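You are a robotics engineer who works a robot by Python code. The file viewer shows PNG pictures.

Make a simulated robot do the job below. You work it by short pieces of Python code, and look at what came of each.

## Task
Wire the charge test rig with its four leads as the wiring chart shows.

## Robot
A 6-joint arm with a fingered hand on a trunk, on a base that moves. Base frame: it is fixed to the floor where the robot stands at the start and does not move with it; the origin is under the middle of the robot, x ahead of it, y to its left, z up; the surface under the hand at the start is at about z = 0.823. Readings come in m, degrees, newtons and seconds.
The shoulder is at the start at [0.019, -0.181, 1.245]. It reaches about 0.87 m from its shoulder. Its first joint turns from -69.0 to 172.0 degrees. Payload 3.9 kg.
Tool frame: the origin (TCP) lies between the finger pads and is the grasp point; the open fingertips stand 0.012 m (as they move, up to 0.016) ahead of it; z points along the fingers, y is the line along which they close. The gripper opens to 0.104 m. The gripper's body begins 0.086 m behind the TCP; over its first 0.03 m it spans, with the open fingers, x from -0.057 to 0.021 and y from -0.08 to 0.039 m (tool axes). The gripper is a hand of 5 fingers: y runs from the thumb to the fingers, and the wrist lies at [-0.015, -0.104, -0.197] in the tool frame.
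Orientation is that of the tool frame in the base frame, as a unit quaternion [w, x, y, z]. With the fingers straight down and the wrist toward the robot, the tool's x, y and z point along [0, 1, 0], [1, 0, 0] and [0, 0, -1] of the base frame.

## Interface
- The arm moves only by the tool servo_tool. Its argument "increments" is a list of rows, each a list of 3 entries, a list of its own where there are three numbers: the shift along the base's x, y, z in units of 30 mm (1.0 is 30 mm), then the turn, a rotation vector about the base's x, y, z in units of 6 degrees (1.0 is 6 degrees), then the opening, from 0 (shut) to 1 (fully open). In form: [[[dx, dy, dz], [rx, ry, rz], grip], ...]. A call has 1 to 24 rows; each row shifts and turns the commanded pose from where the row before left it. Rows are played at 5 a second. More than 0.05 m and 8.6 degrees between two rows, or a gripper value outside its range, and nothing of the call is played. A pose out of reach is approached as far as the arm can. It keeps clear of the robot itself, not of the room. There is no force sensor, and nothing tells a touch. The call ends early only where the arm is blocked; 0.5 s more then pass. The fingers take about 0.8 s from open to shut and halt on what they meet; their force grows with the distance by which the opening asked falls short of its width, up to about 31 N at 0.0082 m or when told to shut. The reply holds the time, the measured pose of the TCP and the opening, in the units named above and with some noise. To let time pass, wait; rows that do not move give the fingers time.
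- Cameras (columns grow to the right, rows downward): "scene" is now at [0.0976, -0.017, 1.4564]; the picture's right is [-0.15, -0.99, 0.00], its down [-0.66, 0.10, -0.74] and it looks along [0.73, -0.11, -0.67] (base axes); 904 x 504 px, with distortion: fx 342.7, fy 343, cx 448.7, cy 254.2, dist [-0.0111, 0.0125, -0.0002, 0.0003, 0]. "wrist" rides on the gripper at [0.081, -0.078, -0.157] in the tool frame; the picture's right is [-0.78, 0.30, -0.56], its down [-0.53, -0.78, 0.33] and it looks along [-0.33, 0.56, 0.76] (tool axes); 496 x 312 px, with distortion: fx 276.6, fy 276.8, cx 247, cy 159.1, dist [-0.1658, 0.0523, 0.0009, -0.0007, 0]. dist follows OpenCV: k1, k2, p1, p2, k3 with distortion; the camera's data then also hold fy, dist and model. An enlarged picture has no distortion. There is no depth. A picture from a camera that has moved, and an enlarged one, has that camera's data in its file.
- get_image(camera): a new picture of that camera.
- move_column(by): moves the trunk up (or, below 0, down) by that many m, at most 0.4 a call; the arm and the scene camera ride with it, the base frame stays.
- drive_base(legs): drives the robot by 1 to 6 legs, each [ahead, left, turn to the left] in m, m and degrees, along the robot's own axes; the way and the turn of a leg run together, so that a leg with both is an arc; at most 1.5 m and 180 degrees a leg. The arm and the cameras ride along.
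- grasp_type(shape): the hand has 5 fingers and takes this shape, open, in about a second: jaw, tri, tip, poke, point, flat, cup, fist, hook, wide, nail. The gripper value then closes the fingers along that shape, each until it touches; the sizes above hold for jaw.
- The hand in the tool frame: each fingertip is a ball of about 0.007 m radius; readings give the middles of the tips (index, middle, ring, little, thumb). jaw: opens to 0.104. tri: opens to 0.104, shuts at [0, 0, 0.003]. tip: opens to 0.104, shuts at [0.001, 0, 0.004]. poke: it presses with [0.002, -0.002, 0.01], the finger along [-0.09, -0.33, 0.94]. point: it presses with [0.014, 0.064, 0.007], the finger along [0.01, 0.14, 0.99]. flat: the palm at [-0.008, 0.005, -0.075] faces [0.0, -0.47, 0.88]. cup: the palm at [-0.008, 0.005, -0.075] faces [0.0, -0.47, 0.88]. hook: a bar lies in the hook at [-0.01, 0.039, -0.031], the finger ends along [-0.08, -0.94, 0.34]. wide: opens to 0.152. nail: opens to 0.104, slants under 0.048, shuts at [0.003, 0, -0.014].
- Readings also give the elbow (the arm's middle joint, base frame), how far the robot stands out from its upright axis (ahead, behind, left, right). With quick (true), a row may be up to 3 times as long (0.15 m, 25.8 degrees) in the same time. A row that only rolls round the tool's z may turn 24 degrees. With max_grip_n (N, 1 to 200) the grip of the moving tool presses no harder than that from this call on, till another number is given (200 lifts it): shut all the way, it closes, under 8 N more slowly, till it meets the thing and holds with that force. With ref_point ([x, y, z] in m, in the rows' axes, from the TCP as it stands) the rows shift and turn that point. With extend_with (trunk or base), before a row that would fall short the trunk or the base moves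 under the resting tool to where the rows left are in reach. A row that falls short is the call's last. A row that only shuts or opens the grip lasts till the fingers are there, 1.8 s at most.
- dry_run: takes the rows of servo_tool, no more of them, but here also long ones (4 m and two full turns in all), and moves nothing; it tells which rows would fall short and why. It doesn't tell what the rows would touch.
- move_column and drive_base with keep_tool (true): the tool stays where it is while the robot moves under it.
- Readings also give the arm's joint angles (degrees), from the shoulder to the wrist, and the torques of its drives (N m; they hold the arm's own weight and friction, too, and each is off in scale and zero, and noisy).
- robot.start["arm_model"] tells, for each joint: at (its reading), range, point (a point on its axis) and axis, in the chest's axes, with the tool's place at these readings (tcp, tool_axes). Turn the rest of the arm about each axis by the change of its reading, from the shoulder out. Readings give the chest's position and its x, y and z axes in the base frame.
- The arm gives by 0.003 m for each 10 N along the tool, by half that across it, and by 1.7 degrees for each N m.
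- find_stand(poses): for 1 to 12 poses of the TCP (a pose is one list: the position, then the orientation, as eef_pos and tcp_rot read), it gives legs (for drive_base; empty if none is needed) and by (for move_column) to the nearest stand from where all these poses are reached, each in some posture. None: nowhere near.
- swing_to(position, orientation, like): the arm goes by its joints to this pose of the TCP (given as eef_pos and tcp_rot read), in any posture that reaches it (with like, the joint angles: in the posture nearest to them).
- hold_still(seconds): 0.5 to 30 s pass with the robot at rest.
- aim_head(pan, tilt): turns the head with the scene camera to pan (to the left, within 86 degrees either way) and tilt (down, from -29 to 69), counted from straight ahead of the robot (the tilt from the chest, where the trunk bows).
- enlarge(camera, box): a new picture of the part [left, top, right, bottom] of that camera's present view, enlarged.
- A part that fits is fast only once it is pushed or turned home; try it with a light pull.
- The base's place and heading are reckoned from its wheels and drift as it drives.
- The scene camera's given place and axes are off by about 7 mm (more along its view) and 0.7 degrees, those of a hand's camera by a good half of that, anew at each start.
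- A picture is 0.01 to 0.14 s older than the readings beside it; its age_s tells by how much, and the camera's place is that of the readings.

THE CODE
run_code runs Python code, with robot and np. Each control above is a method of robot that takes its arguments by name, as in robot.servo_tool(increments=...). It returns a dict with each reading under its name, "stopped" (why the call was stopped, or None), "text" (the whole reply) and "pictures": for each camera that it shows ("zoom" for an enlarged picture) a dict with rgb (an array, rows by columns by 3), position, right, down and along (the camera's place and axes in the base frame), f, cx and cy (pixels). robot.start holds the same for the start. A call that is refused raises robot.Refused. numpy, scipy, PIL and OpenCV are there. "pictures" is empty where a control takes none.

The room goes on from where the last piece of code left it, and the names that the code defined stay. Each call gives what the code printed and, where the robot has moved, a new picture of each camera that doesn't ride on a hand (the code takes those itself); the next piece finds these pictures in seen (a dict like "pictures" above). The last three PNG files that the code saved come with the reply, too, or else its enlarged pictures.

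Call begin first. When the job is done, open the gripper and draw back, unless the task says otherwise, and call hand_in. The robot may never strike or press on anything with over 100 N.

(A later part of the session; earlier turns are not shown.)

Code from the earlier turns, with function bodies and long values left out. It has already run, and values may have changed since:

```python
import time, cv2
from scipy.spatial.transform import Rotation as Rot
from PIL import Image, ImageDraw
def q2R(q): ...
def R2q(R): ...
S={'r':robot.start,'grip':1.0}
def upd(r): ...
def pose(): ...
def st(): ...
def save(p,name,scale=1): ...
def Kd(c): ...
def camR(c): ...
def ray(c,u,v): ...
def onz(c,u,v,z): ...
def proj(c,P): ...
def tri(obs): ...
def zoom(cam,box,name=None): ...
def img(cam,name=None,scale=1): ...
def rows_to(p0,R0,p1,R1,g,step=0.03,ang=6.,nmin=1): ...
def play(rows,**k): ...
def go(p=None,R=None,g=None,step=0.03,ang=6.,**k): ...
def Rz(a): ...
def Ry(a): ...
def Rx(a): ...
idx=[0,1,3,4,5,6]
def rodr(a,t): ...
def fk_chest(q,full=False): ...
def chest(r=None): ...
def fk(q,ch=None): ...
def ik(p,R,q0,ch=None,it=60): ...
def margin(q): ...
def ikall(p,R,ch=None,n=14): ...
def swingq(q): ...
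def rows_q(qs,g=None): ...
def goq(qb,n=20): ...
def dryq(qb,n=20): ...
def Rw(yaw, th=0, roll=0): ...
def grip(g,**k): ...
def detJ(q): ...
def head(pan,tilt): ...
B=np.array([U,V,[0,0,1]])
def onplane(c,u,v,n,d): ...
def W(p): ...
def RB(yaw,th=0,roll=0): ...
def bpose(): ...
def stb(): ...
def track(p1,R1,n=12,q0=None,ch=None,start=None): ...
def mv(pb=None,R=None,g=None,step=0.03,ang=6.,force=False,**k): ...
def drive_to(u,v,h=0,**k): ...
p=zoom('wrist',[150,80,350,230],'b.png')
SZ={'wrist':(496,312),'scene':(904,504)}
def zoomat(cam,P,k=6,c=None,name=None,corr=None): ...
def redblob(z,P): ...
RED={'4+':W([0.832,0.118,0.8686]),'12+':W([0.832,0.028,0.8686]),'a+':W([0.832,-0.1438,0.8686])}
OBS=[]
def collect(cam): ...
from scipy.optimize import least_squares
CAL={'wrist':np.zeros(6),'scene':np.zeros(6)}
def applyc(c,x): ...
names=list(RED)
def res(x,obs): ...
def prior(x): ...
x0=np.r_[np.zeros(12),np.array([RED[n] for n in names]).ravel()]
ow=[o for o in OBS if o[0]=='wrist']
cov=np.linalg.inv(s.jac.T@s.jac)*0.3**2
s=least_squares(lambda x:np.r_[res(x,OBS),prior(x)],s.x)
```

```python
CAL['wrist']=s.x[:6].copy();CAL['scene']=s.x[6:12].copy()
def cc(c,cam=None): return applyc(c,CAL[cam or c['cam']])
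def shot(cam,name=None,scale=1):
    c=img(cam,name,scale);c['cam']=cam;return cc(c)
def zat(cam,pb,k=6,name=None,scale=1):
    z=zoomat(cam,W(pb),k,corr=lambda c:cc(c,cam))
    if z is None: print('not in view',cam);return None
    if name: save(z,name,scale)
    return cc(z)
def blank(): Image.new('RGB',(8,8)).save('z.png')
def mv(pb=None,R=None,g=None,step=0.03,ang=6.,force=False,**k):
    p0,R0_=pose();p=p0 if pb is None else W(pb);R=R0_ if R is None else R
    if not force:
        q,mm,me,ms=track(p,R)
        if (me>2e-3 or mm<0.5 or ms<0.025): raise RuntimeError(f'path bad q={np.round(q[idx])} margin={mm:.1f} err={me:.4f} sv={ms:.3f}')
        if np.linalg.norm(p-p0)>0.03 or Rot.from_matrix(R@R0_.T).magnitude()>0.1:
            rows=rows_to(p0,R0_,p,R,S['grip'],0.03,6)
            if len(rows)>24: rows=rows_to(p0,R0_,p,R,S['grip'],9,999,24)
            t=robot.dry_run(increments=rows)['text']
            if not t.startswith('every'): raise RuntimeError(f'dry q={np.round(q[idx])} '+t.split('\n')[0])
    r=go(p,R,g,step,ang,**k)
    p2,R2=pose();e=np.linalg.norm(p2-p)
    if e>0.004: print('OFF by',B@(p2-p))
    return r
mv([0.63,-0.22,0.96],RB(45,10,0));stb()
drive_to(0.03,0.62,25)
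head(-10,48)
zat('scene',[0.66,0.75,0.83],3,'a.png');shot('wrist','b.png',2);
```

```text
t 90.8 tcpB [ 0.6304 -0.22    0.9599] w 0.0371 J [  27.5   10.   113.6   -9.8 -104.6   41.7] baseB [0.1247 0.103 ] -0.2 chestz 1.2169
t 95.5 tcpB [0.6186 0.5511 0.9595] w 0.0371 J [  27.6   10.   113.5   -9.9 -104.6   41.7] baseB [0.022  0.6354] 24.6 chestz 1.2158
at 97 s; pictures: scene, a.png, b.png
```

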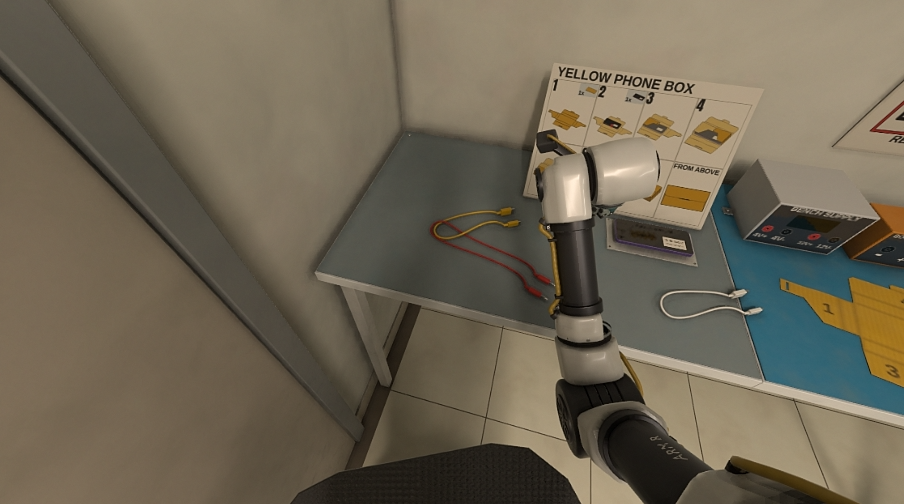

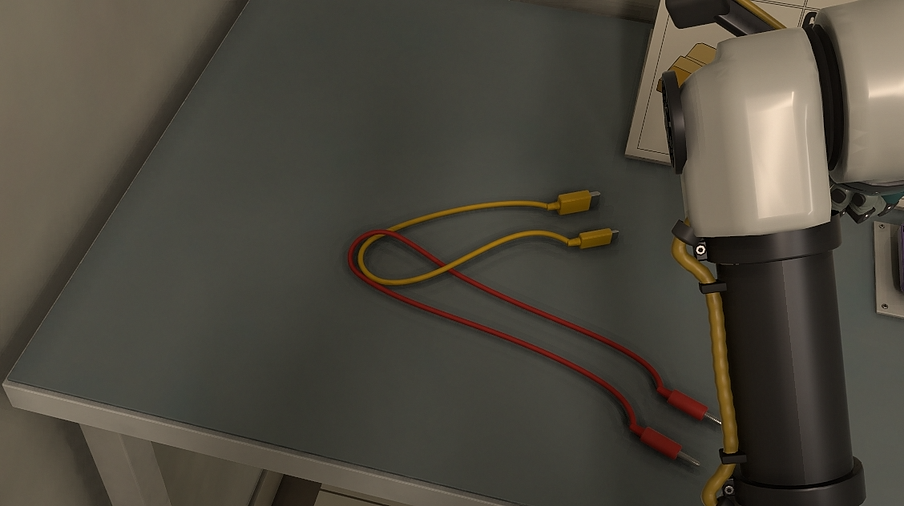

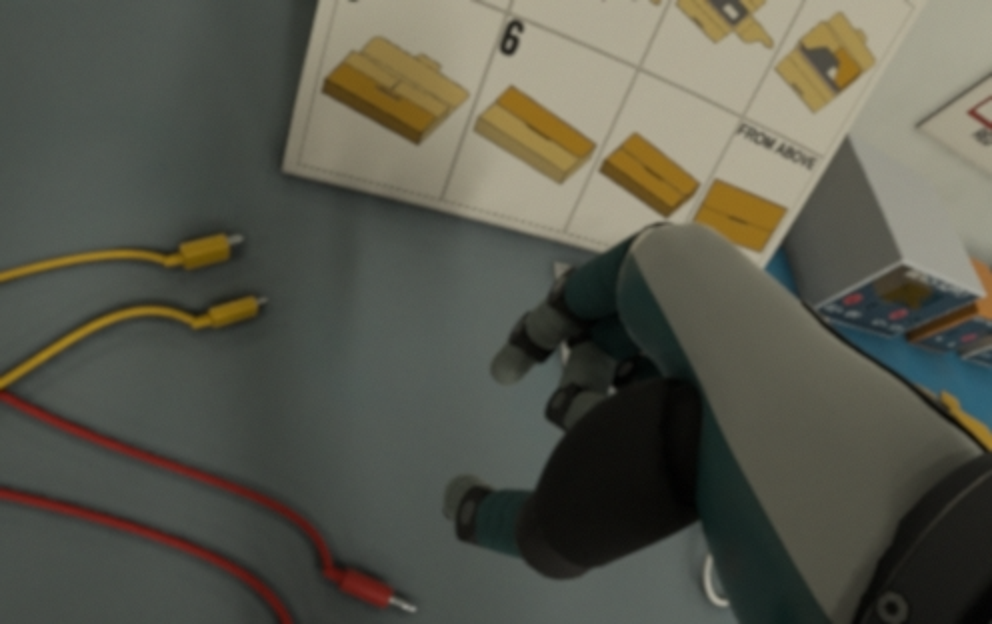

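```python
za=zat('scene',[0.68,0.83,0.825],9,'a.png');zb=zat('scene',[0.56,0.59,0.83],9,'b.png')
zc=zat('wrist',[0.57,0.585,0.83],4,'c.png',2)
```

```text
at 97 s; pictures: a.png, b.png, c.png
```

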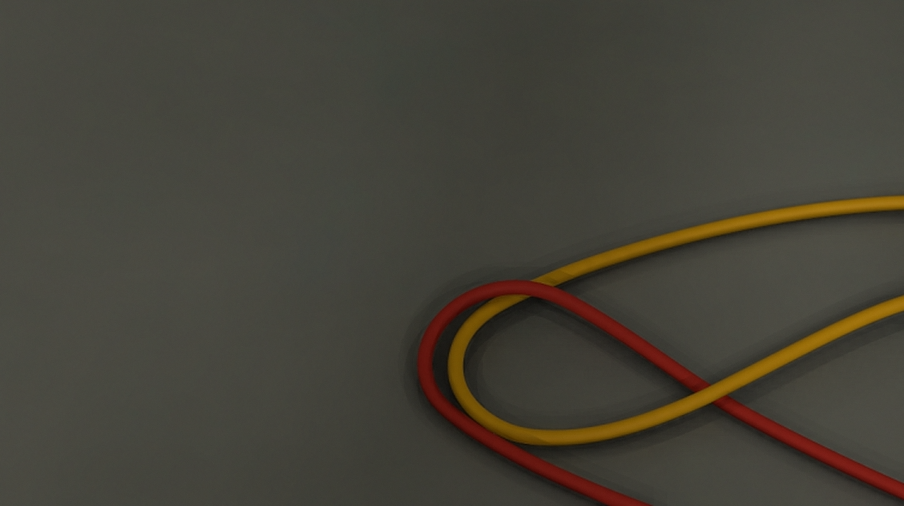

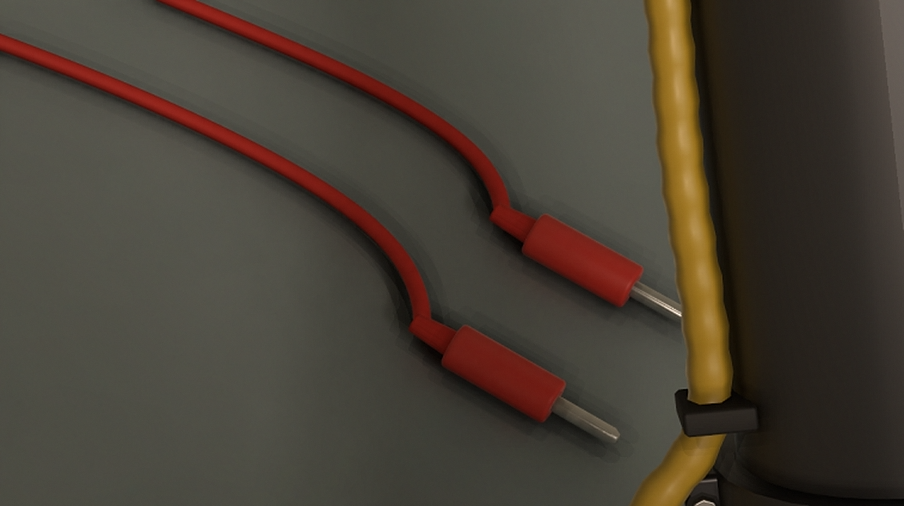

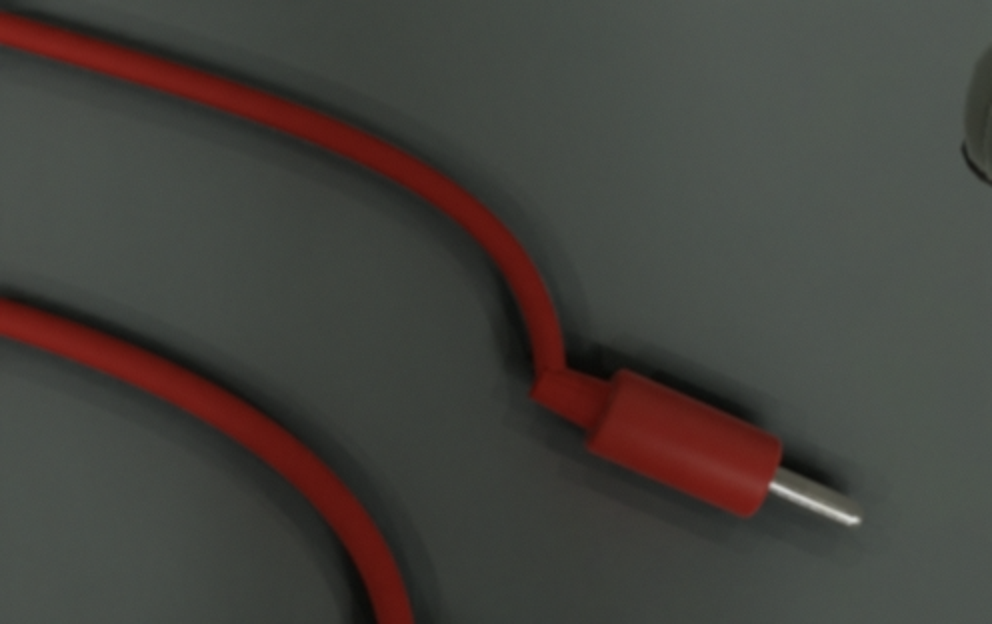

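```python
for n,a,b in (('rear',(533,233),(303,204)),('front',(633,286),(384,239)),('mid',(583,260),(343,221.5))):
    P,e=tri([(zb,*a),(zc,*b)]);print(n,B@P,np.round(e,4),B@onz(zb,*a,0.829),B@onz(zc,*b,0.829))
pts=[B@onz(zb,*a,0.829) for a in ((451,344),(556,402),(618,437))];print(pts,np.linalg.norm(pts[1]-pts[0]),np.linalg.norm(pts[2]-pts[1]),np.degrees(np.arctan2(*(pts[2]-pts[0])[[1,0]])))
print('dia',np.hypot(607*0+622-587,370-446)/2/zc['f']*np.linalg.norm(P-zc['position']))
r2=(pts[0]+pts[1])/2
mv([r2[0],r2[1],0.90],RB(70,0,0),g=0.3);stb()
zc=zat('wrist',r2,3,'a.png',2);zb=zat('scene',r2,6,'b.png')
```

```text
rear [0.5721 0.5722 0.8276] [0.0007 0.0007] [0.5712 0.5717 0.829 ] [0.5721 0.5731 0.829 ]
front [0.5625 0.5484 0.8286] [0.0007 0.0007] [0.5624 0.5477 0.829 ] [0.5625 0.5492 0.829 ]
mid [0.5674 0.5603 0.8278] [0.0009 0.0009] [0.5666 0.5596 0.829 ] [0.5673 0.5614 0.829 ]
[array([0.5348, 0.5865, 0.829 ]), array([0.5257, 0.5618, 0.829 ]), array([0.5203, 0.5475, 0.829 ])] 0.02633049287518879 0.015301545327013584 -110.43925213688092
dia 0.013789388907478802
t 97.8 tcpB [0.5316 0.5721 0.9002] w 0.0283 J [ 16.1  -9.2 118.4 -34.4 -99.4  28.9] baseB [0.022  0.6354] 24.6 chestz 1.217
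at 98 s; pictures: scene, a.png, b.png
```

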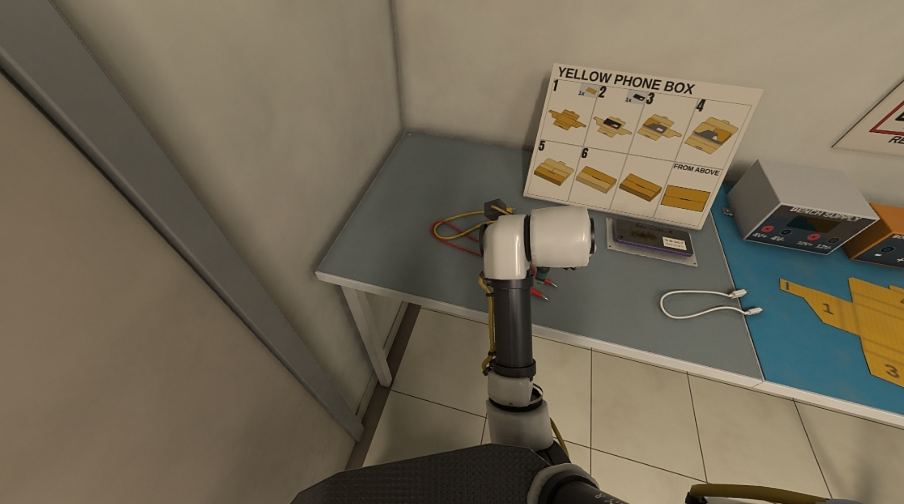

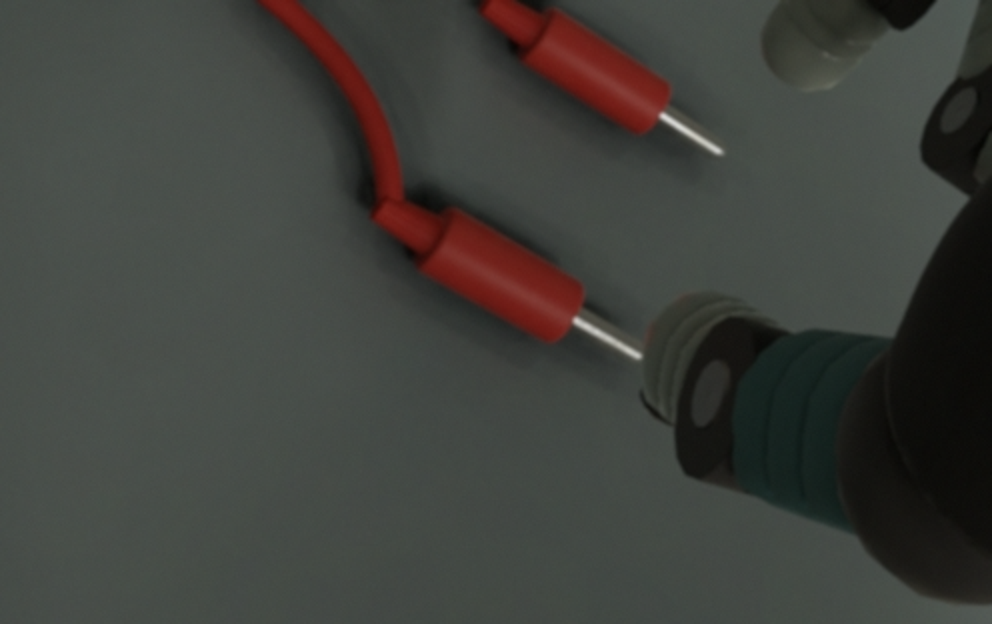

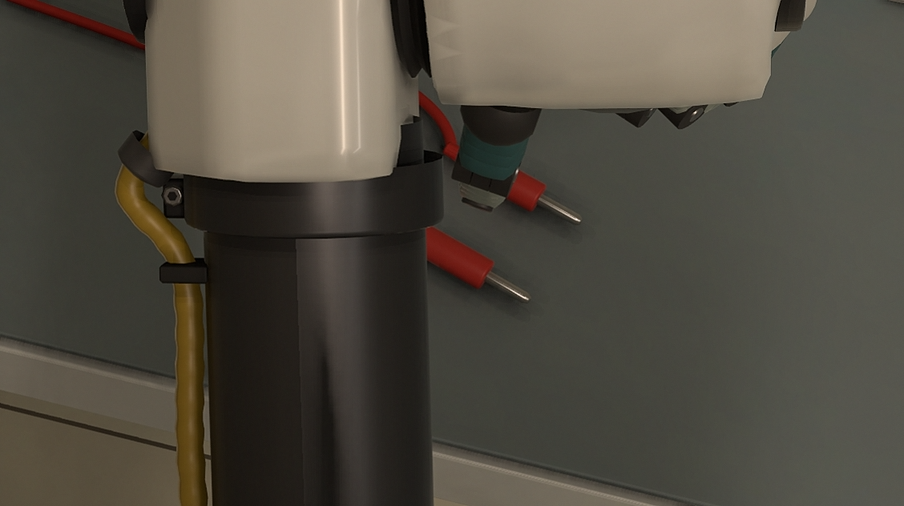

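```python
P=B@onz(zc,250.5,138,0.8285);print(P, B@onz(zc,298,36,0.8285))
r2=P
def fine(pb,R=None,n=3,tol=0.0003,**k):
    for i in range(n):
        mv(pb,R,**k);p,R_=pose()
        e=np.linalg.norm(B@p-pb);ea=0 if R is None else np.degrees(Rot.from_matrix(R@R_.T).magnitude())
        if e<tol and ea<0.25: break
    return B@p-pb
for i in range(3):
    mv([r2[0],r2[1],0.85],RB(70,0,0));print(B@pose()[0]-[r2[0],r2[1],0.85])
def rel(d,rv=(0,0,0),n=1,g=None,**k):
    if g is not None:S['grip']=g
    return play([[(W(d)/0.03/n).tolist(),(W(rv)/6/n).tolist(),S['grip']]]*n,**k)
for dz in (-0.008,-0.004,-0.002,-0.001,-0.001,-0.001):
    r=rel([0,0,dz]);print(B@pose()[0],r['joint torques'],r['fingertips'][0],r['fingertips'][4])
zc=zat('wrist',r2,3,'a.png',2)
```

```text
[0.5324 0.5761 0.8285] [0.569  0.5614 0.8285]
Traceback (most recent call last):
  File "code31", line 11, in <module>
    mv([r2[0],r2[1],0.85],RB(70,0,0));print(B@pose()[0]-[r2[0],r2[1],0.85])
    ~~^^^^^^^^^^^^^^^^^^^^^^^^^^^^^^^
  File "code28", line 21, in mv
    if not t.startswith('every'): raise RuntimeError(f'dry q={np.round(q[idx])} '+t.split('\n')[0])
                                  ^^^^^^^^^^^^^^^^^^^^^^^^^^^^^^^^^^^^^^^^^^^^^^^^^^^^^^^^^^^^^^^^^
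RuntimeError: dry q=[ 11.  -9. 113. -33. -91.  34.] would fall short: row 2 (row 2: the arm would meet the robot's body; short by 0.022 m and 0.0 degrees; the last pose is in reach with the trunk moved by -0.1 m; with extend_with the robot looks for a place from which the rows are in reach)
at 98 s; pictures: scene
```

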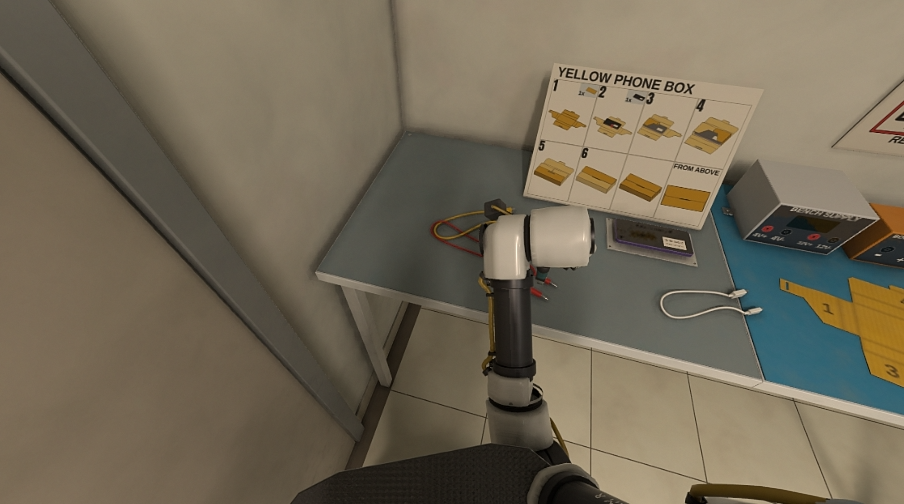

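```python
def fine(pb,R=None,n=3,tol=0.0003,**k):
    for i in range(n):
        mv(pb,R,**k);p,R_=pose()
        e=np.linalg.norm(B@p-pb);ea=0 if R is None else np.degrees(Rot.from_matrix(R@R_.T).magnitude())
        if e<tol and ea<0.25: break
    return B@p-pb
def rel(d,rv=(0,0,0),n=1,g=None,**k):
    if g is not None:S['grip']=g
    return play([[(W(d)/0.03/n).tolist(),(W(rv)/6/n).tolist(),S['grip']]]*n,**k)
drive_to(-0.02,0.65,33,keep_tool=True)
for i in range(3):
    mv([r2[0],r2[1],0.86],RB(70,0,0));print(B@pose()[0]-[r2[0],r2[1],0.86])
stb()
zc=zat('wrist',r2,3,'a.png',2)
```

```text
t 100.7 tcpB [0.5317 0.5713 0.9011] w 0.0283 J [  12.7   14.4  120.3  -15.3 -106.1   45.9] baseB [-0.0184  0.646 ] 32.8 chestz 1.217
[0.0004 0.0015 0.0025]
[ 0.0005 -0.0014 -0.0027]
[-0.0008  0.0006  0.0007]
t 102.9 tcpB [0.5317 0.5767 0.8607] w 0.0283 J [  9.2  11.7 116.1 -18.  -98.7  47.3] baseB [-0.0184  0.646 ] 32.8 chestz 1.217
at 103 s; pictures: scene, a.png
```

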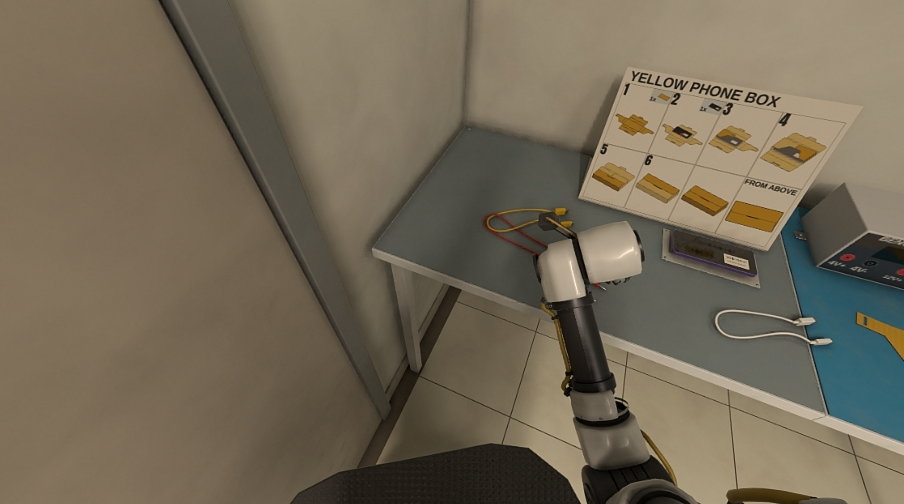

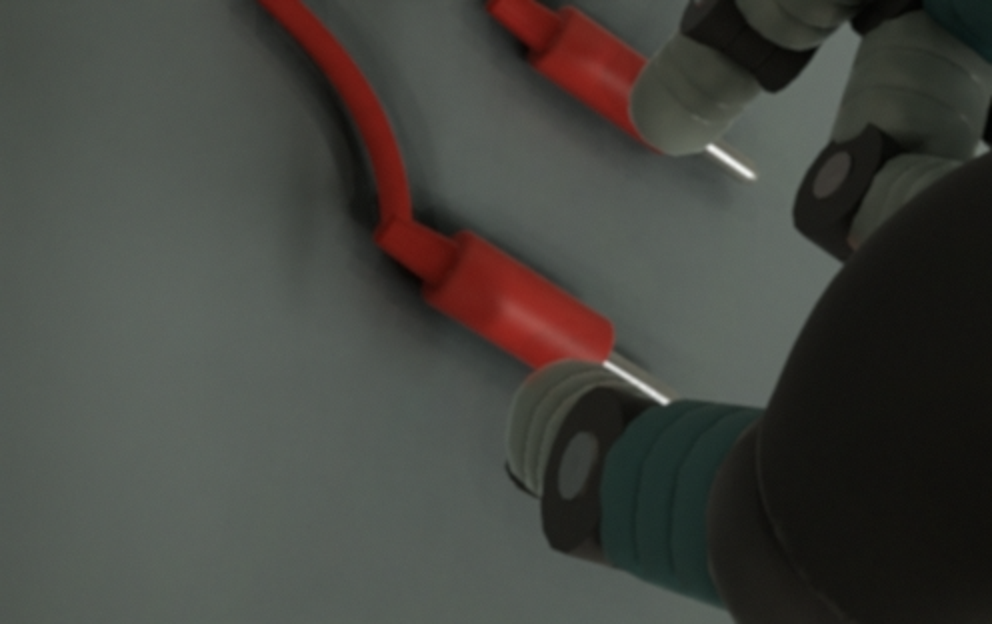

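```python
def hold(t=0.5): return upd(robot.hold_still(seconds=t))
def tb(): return B@pose()[0]*1000
print(tb());hold();print(tb());hold();print(tb())
for d in ([0,0,0.02],[0,0,-0.02],[0,0,0.001],[0,0,0.001],[0,0,-0.001],[0,0,-0.001],[0.001,0,0],[0.001,0,0],[-0.001,0,0],[-0.001,0,0],[0,0.001,0],[0,-0.001,0],[0,0,0]):
    a=tb();rel(d);b=tb();hold();c_=tb();hold();print(d,b-a,c_-a,tb()-a)
```

```text
[531.6667 576.6835 860.7   ]
[531.5377 576.7415 860.4   ]
[531.5377 576.7415 860.4   ]
[0, 0, 0.02] [ 0.5515 -0.3254 20.2   ] [ 0.4935 -0.4544 19.9   ] [ 0.458  -0.3609 19.8   ]
[0, 0, -0.02] [ -0.8863  -0.7645 -21.3   ] [ -1.0153  -0.7066 -21.1   ] [ -0.9797  -0.8001 -21.1   ]
[0, 0, 0.001] [-0.8544 -0.0036  0.8   ] [-0.8899  0.0898  0.9   ] [-0.8899  0.0898  0.8   ]
[0, 0, 0.001] [ 0.4355 -0.5834  1.1   ] [ 0.5645 -0.6413  1.2   ] [ 0.5645 -0.6413  1.1   ]
[0, 0, -0.001] [ 0.9667  1.116  -0.3   ] [ 0.9667  1.116  -0.3   ] [ 0.8732  1.0805 -0.3   ]
[0, 0, -0.001] [-2.2342 -0.3138 -0.3   ] [-2.2342 -0.3138 -0.4   ] [-2.2342 -0.3138 -0.3   ]
[0.001, 0, 0] [ 1.9479 -1.1855 -0.9   ] [ 1.9124 -1.0921 -1.    ] [ 1.819  -1.1276 -1.1   ]
[0.001, 0, 0] [2.4791 0.5138 0.2   ] [2.5726 0.5493 0.4   ] [2.5371 0.6428 0.3   ]
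[-0.001, 0, 0] [-0.3065  0.5254  0.5   ] [-0.329   0.3029  1.    ] [-0.3645  0.3964  1.1   ]
[-0.001, 0, 0] [-1.7051 -0.8617 -0.7   ] [-1.7407 -0.7682 -0.7   ] [-1.6472 -0.7327 -0.7   ]
[0, 0.001, 0] [-0.3551  0.9348  0.2   ] [-0.5421  0.8638  0.5   ] [-0.5421  0.8638  0.5   ]
[0, -0.001, 0] [-0.2804 -0.1065 -0.6   ] [ 0.9442  0.8935 -0.9   ] [ 0.9087  0.987  -0.9   ]
[0, 0, 0] [0.0935 0.0355 0.    ] [0.0935 0.0355 0.    ] [ 0.0355 -0.0935  0.    ]
at 123 s; pictures: scene
```

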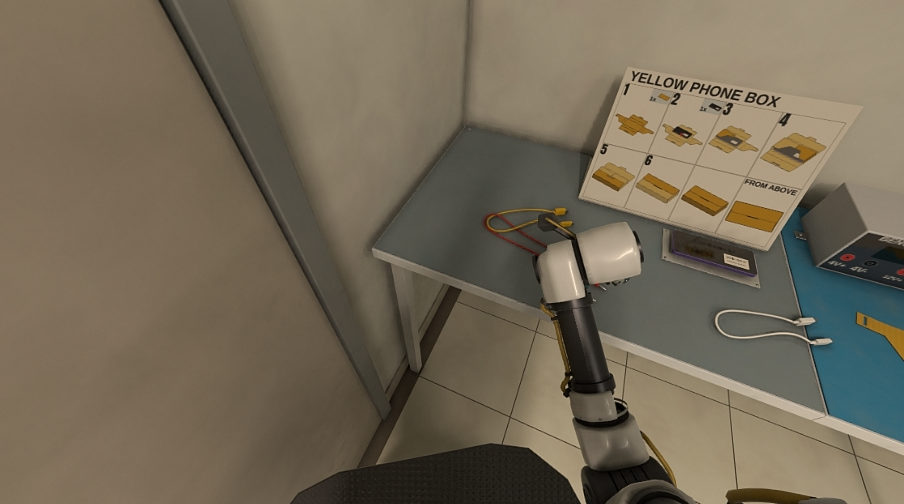

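```python
def trk():
    z=cc(dict(zoom('wrist',[140,120,240,185]),cam='wrist'));return z
z0=trk();save(z0,'a.png')
g0=z0['rgb'].astype(np.float32)[...,0]-z0['rgb'].astype(np.float32)[...,1]
Pk=W([0.540,0.596,0.826]);u0,v0=np.round(proj(z0,Pk)[0]).astype(int);print(u0,v0)
T=g0[v0-40:v0+40,u0-40:u0+40];P0=onz(z0,u0,v0,0.826)
def match(g,T):
    m=cv2.matchTemplate(g,T,cv2.TM_CCOEFF_NORMED);_,mx,_,(x,y)=cv2.minMaxLoc(m)
    f=lambda a,b,c:0.5*(a-c)/(a-2*b+c)
    return x+f(*m[y,x-1:x+2])+T.shape[1]/2,y+f(*m[y-1:y+2,x])+T.shape[0]/2,mx
cum=np.zeros(3);a=tb()
for d in ([0.001,0,0],[0.001,0,0],[-0.001,0,0],[-0.001,0,0],[0,0.001,0],[0,-0.001,0],[0.0002,0,0],[-0.0002,0,0],[0.0002,0,0],[0,0.0002,0],[0,0,0],[0.004,0,0],[-0.004,0,0]):
    rel(d);hold();cum+=d;z=trk();g=z['rgb'].astype(np.float32)[...,0]-z['rgb'].astype(np.float32)[...,1]
    u,v,m=match(g,T);print(cum*1000,np.round(tb()-a-cum*1000,2),'backproj',np.round(B@(onz(z,u,v,0.826)-P0)*1000,2)[:2],'if cam as commanded',np.round(B@(onz(z0,u,v,0.826)-P0)*1000+cum*1000,2)[:2],S['r']['tcp_rot'])
```

```text
297 415
Traceback (most recent call last):
  File "code34", line 15, in <module>
    u,v,m=match(g,T);print(cum*1000,np.round(tb()-a-cum*1000,2),'backproj',np.round(B@(onz(z,u,v,0.826)-P0)*1000,2)[:2],'if cam as commanded',np.round(B@(onz(z0,u,v,0.826)-P0)*1000+cum*1000,2)[:2],S['r']['tcp_rot'])
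          ~~~~~^^^^^
  File "code34", line 9, in match
    m=cv2.matchTemplate(g,T,cv2.TM_CCOEFF_NORMED);_,mx,_,(x,y)=cv2.minMaxLoc(m)
cv2.error: OpenCV(4.12.0) /io/opencv/modules/imgproc/src/templmatch.cpp:587: error: (-215:Assertion failed) corr.rows <= img.rows + templ.rows - 1 && corr.cols <= img.cols + templ.cols - 1 in function 'crossCorr'
at 124 s; pictures: scene, a.png
```

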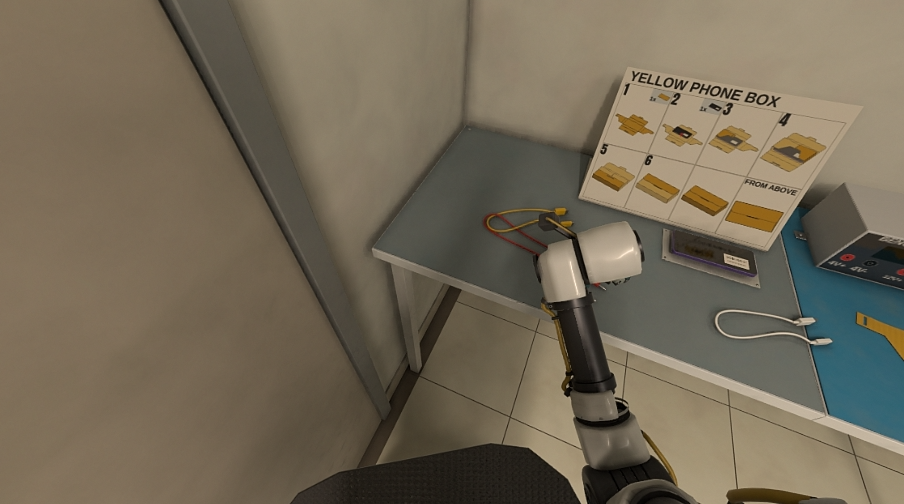

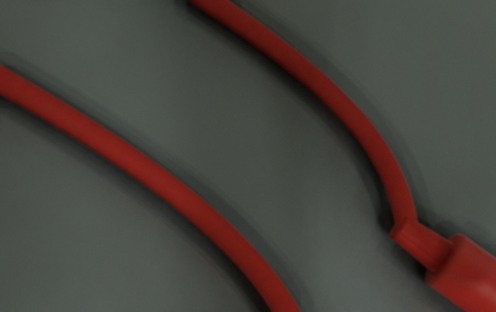

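```python
def trk():
    z=cc(dict(zoom('wrist',[170,135,270,200]),cam='wrist'));return z
z0=trk();blank()
g0=z0['rgb'].astype(np.float32)[...,0]-z0['rgb'].astype(np.float32)[...,1]
u0,v0=270,165
T=g0[v0-40:v0+40,u0-40:u0+40];P0=onz(z0,u0,v0,0.826)
cum=np.zeros(3);a=tb()
for d in ([0.001,0,0],[-0.001,0,0],[-0.001,0,0],[0,0.001,0],[0,-0.001,0],[0.0002,0,0],[-0.0002,0,0],[0.0002,0,0],[0,0.0002,0],[0,0,0],[0.004,0,0],[-0.004,0,0]):
    rel(d);hold();cum+=d;z=trk();g=z['rgb'].astype(np.float32)[...,0]-z['rgb'].astype(np.float32)[...,1]
    u,v,m=match(g,T);print(cum*1000,np.round(tb()-a-cum*1000,2),'backproj',np.round(B@(onz(z,u,v,0.826)-P0)*1000,2)[:2],'if cam as commanded',np.round(B@(onz(z0,u,v,0.826)-P0)*1000+cum*1000,2)[:2],S['r']['tcp_rot'])
```

```text
[1. 0. 0.] [-0.11 -0.94 -1.1 ] backproj [-1.88 -0.81] if cam as commanded [0.25 0.28] [0.003, 0.908, 0.418, 0.001]
[0. 0. 0.] [-0.24 -1.05 -1.2 ] backproj [-1.24  0.22] if cam as commanded [-0.18 -0.43] [0.002, 0.908, 0.418, 0.0]
[-1.  0.  0.] [-0.48 -1.74  0.2 ] backproj [-3.24 -0.9 ] if cam as commanded [ 0.4  -0.34] [0.002, 0.908, 0.418, 0.0]
[-1.  1.  0.] [-1.48 -0.66  0.4 ] backproj [-3.22 -0.5 ] if cam as commanded [ 0.13 -0.36] [0.002, 0.908, 0.418, 0.0]
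[-1.  0.  0.] [-0.15 -2.9   0.2 ] backproj [-1.73 -1.63] if cam as commanded [0.1  0.47] [0.003, 0.908, 0.418, 0.001]
[-0.8  0.   0. ] [-0.25 -2.86  0.2 ] backproj [-1.65 -1.59] if cam as commanded [0.31 0.44] [0.002, 0.908, 0.418, 0.0]
[-1.  0.  0.] [-2.8   0.16  0.  ] backproj [-1.43  0.38] if cam as commanded [ 0.66 -0.33] [0.002, 0.908, 0.418, 0.0]
[-0.8  0.   0. ] [-0.62 -0.22 -0.2 ] backproj [-1.55 -1.17] if cam as commanded [ 0.43 -0.95] [0.003, 0.908, 0.418, 0.001]
[-0.8  0.2  0. ] [-0.78 -0.27 -0.1 ] backproj [-1.56 -1.06] if cam as commanded [ 0.51 -0.74] [0.002, 0.908, 0.418, 0.0]
[-0.8  0.2  0. ] [-0.74 -0.36 -0.2 ] backproj [-1.53 -1.09] if cam as commanded [ 0.56 -0.77] [0.002, 0.908, 0.418, 0.0]
[3.2 0.2 0. ] [-0.26 -0.05  0.3 ] backproj [-1.79 -0.31] if cam as commanded [-0.02 -0.3 ] [0.002, 0.908, 0.418, 0.0]
[-0.8  0.2  0. ] [-1.37  0.15 -0.3 ] backproj [-1.18 -0.87] if cam as commanded [ 0.65 -1.  ] [0.002, 0.908, 0.418, 0.0]
at 136 s; pictures: scene, z.png
```

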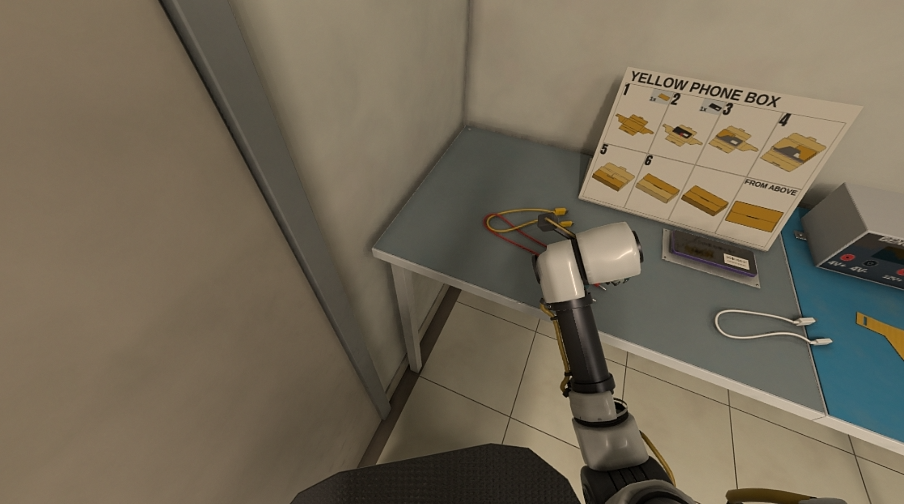

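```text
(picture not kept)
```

```python
def rpose(): return np.array(S['r']['eef_pos']), q2R(S['r']['tcp_rot'])
def resync(): S['p'],S['R']=rpose();S['n']=1
resync()
def pose(): return S['p'].copy(),S['R'].copy()
def blend():
    p,R=rpose();S['n']+=1;k=max(1/S['n'],0.12)
    S['p']=S['p']+k*(p-S['p']);S['R']=Rot.from_rotvec(k*Rot.from_matrix(R@S['R'].T).as_rotvec()).as_matrix()@S['R']
def play(rows,contact=False,**k):
    for i in range(0,len(rows),24):
        part=rows[i:i+24];r=upd(robot.servo_tool(increments=part,**k))
        moved=False
        for d,rv,g in part:
            S['p']=S['p']+np.array(d)*0.03;S['R']=Rot.from_rotvec(np.array(rv)*6,degrees=True).as_matrix()@S['R'];moved|=bool(np.any(d) or np.any(rv))
        e=rpose()[0]-S['p']
        if r.get('stopped') or np.linalg.norm(e)>(0.02 if contact else 0.006):
            print('resync, off by',B@e, [l for l in r['text'].split('\n') if ':' not in l or 'short' in l]);resync();S['bad']=True;break
        if moved and not contact: blend()
    return r
def dev(): return np.round(B@(rpose()[0]-S['p'])*1000,1)
_dt=drive_to
def drive_to(u,v,h=0,**k):
    r=_dt(u,v,h,**k);resync();return r
M=[]
for i in range(8):
    rel([0,0,0.002*(-1)**i]);c=img('wrist');p,R=rpose();M.append(np.r_[R.T@(c['position']-p),Rot.from_matrix(R.T@camR(c)).as_rotvec()])
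print(np.array(M))
MT=np.mean(M,0)
_cc=cc
def cc(c,cam=None):
    cam=cam or c['cam'];d=dict(c)
    if cam=='wrist':
        p,R=pose();d['position']=p+R@MT[:3];d['right'],d['down'],d['along']=(R@Rot.from_rotvec(MT[3:]).as_matrix()).T
    return applyc(d,CAL[cam])
zc=zat('wrist',r2,3,'a.png',2)
```

```text
[[ 0.0797 -0.0778 -0.1576 -0.6711  0.6744  2.5092]
 [ 0.0818 -0.0771 -0.1573 -0.6743  0.6702  2.5082]
 [ 0.0796 -0.0781 -0.1581 -0.6725  0.6745  2.509 ]
 [ 0.081  -0.0765 -0.1565 -0.6738  0.6691  2.5071]
 [ 0.0803 -0.0777 -0.1575 -0.674   0.6713  2.5105]
 [ 0.0798 -0.0774 -0.1581 -0.672   0.6687  2.5083]
 [ 0.0806 -0.0778 -0.1571 -0.6734  0.674   2.508 ]
 [ 0.0807 -0.0775 -0.1572 -0.6739  0.6711  2.5076]]
at 141 s; pictures: scene, a.png
```

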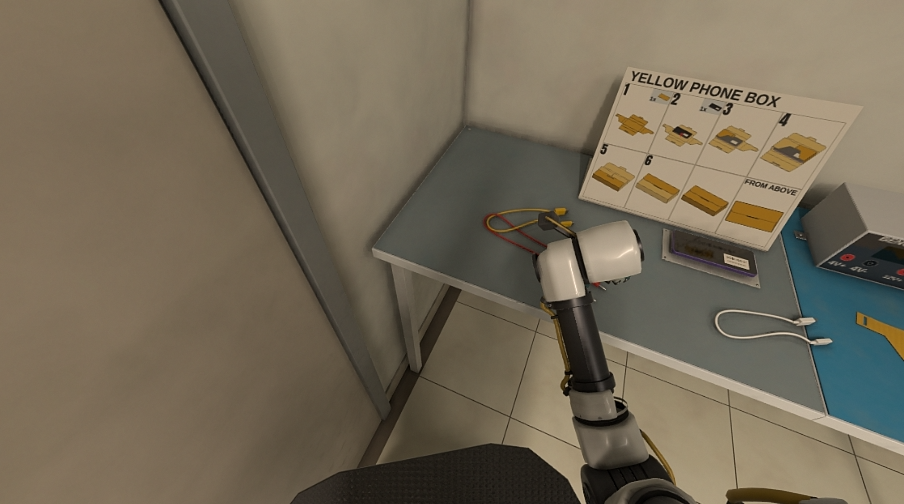

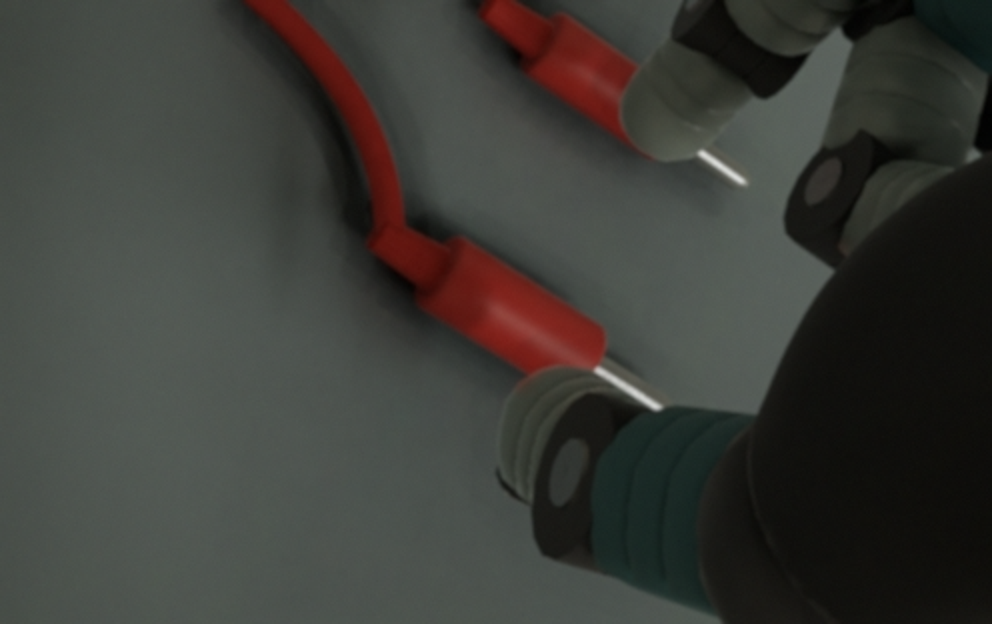

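```python
r2=B@onz(zc,256,153,0.8285);print(r2)
mv([r2[0],r2[1],0.842],RB(70,0,0))
for dz in (-0.003,-0.002,-0.001,-0.001,-0.001,-0.001,-0.001):
    r=rel([0,0,dz],contact=True);print(B@pose()[0],dev(),r['joint torques'],r['fingertips'][0],r['fingertips'][4])
zc=zat('wrist',r2,3,'a.png',2)
```

```text
[0.5311 0.575  0.8285]
[0.5312 0.575  0.8392] [-0.5 -0.   1.6] [7.99, 3.69, -0.37, 5.84, -1.24, 0.7, 0.14] [0.0, 0.022, 0.0043] [0.0003, -0.0237, 0.0032]
[0.5312 0.575  0.8372] [-0.1  1.2  0.6] [8.35, 4.75, -0.61, 6.26, -1.23, 0.65, 0.13] [0.0, 0.022, 0.0043] [0.0003, -0.0237, 0.0032]
[0.5312 0.575  0.8362] [-0.7 -0.3  0.3] [8.12, 3.49, -0.28, 6.0, -1.34, 0.7, 0.12] [0.0, 0.022, 0.0043] [0.0003, -0.0237, 0.0032]
[0.5312 0.575  0.8352] [-0.1 -0.7 -0.2] [8.59, 3.54, -0.17, 5.41, -1.23, 0.54, 0.04] [0.0, 0.022, 0.0043] [0.0003, -0.0237, 0.0032]
[0.5312 0.575  0.8342] [ 0.4 -1.1 -0.2] [7.1, 4.34, -0.35, 5.29, -0.9, 0.47, 0.16] [0.0, 0.022, 0.0043] [0.0003, -0.0237, 0.0032]
[0.5312 0.575  0.8332] [ 0.1 -0.7  0.7] [7.17, 4.37, -0.31, 5.09, -0.9, 0.29, 0.08] [0.0, 0.022, 0.0043] [0.0003, -0.0237, 0.0032]
[0.5312 0.575  0.8322] [ 0.2 -0.7  1.6] [6.03, 2.93, -0.1, 4.17, -0.8, 0.2, 0.06] [0.0, 0.022, 0.0043] [0.0003, -0.0237, 0.0032]
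at 145 s; pictures: scene, a.png
```

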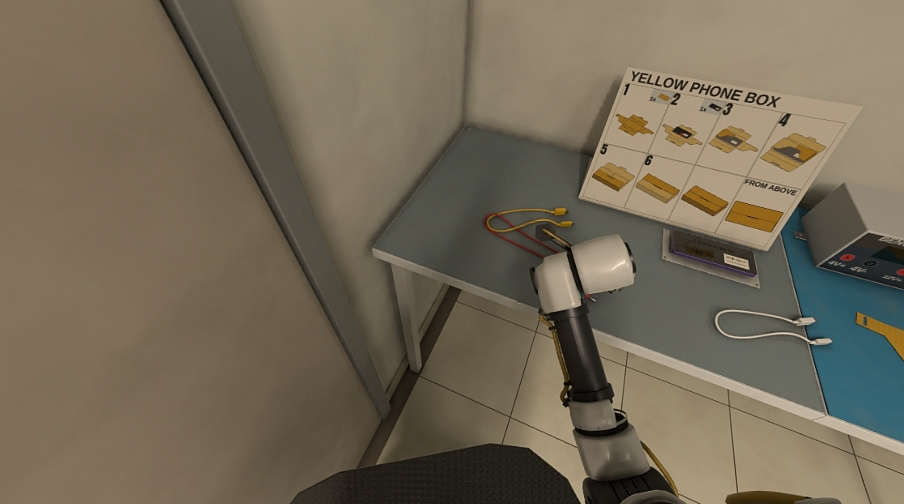

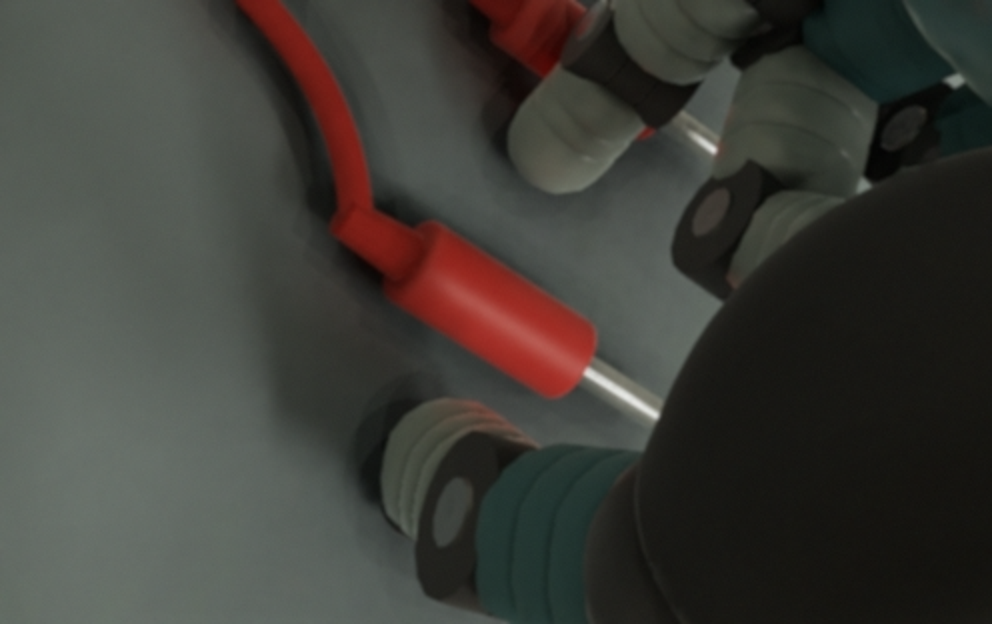

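```python
rel([0,0,0.0018],contact=True)
r=grip(0,max_grip_n=15);print(r['grip_width'],r['fingertips'][0],r['fingertips'][4],r['joint torques'])
a=zat('wrist',r2,3)
rel([0,0,0.03],n=4);r=S['r'];print(r['grip_width'],r['fingertips'][0],r['fingertips'][4])
b=zat('wrist',B@pose()[0]-[0,0,0.005],3)
save(np.hstack([a['rgb'],b['rgb']]),'a.png',1.5)
```

```text
0.0228 [-0.0003, 0.0176, 0.0038] [-0.0003, -0.0212, 0.0038] [7.51, 3.84, -0.2, 4.64, -1.15, 0.63, 0.03]
0.0 [0.0018, 0.0029, 0.0041] [-0.0003, -0.0048, 0.0021]
at 148 s; pictures: scene, a.png
```

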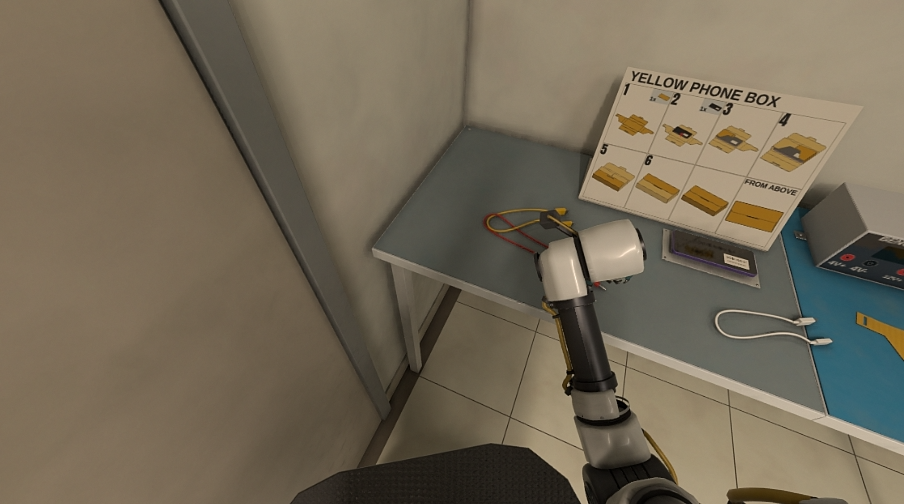

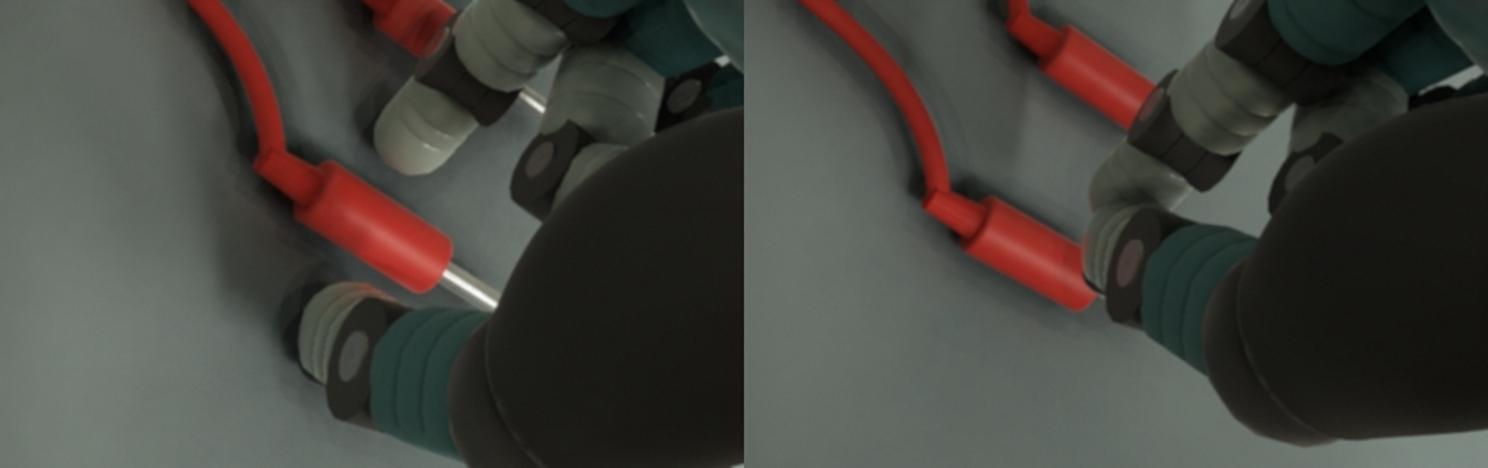

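```python
def ft(): r=S['r'];return r['grip_width'],r['fingertips'][0],r['fingertips'][4]
grip(0.27);print(ft())
mv([r2[0],r2[1],0.8357],RB(70,0,0),step=0.01);print(ft(),S['r']['joint torques'])
grip(0);print(ft());hold();print(ft(),S['r']['joint torques'])
a=zat('wrist',r2,3,'a.png',1.5)
```

```text
(0.0285, [0.0007, 0.0216, 0.0041], [-0.0003, -0.022, 0.003])
(0.0285, [0.0007, 0.0216, 0.0041], [-0.0003, -0.022, 0.003]) [8.18, 3.85, -0.33, 6.44, -1.09, 0.52, 0.07]
(0.0078, [0.0017, 0.0099, 0.0035], [-0.0005, -0.0076, 0.0017])
(0.0078, [0.0017, 0.0084, 0.0027], [-0.0005, -0.0076, 0.0017]) [7.24, 4.08, -0.15, 5.17, -0.89, 0.44, 0.05]
at 153 s; pictures: scene, a.png
```

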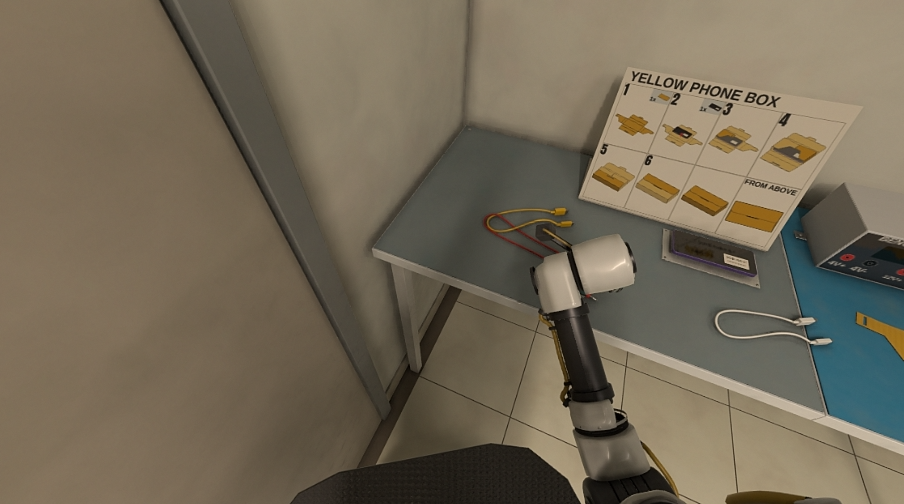

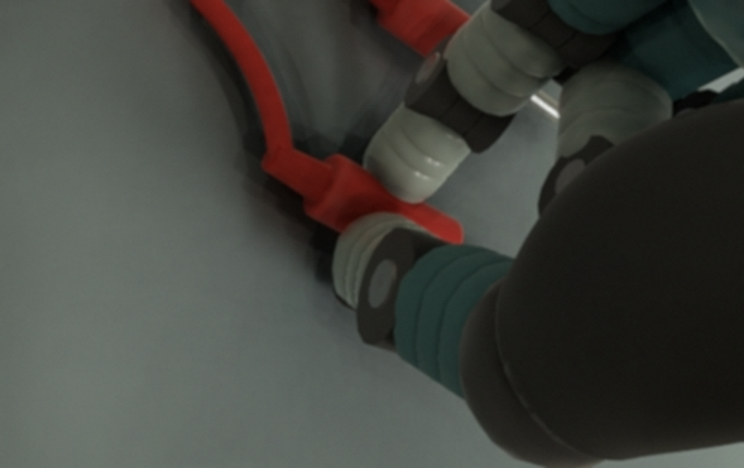

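```python
rel([0,0,0.03],n=6);print(ft())
b=zat('wrist',B@pose()[0]-[0,0,0.005],4)
c=zat('scene',B@pose()[0]-[0,0,0.005],8,'b.png')
save(b,'a.png',1.5)
```

```text
(0.0001, [0.002, 0.0041, 0.0037], [-0.0023, -0.002, 0.0024])
at 155 s; pictures: scene, b.png, a.png
```

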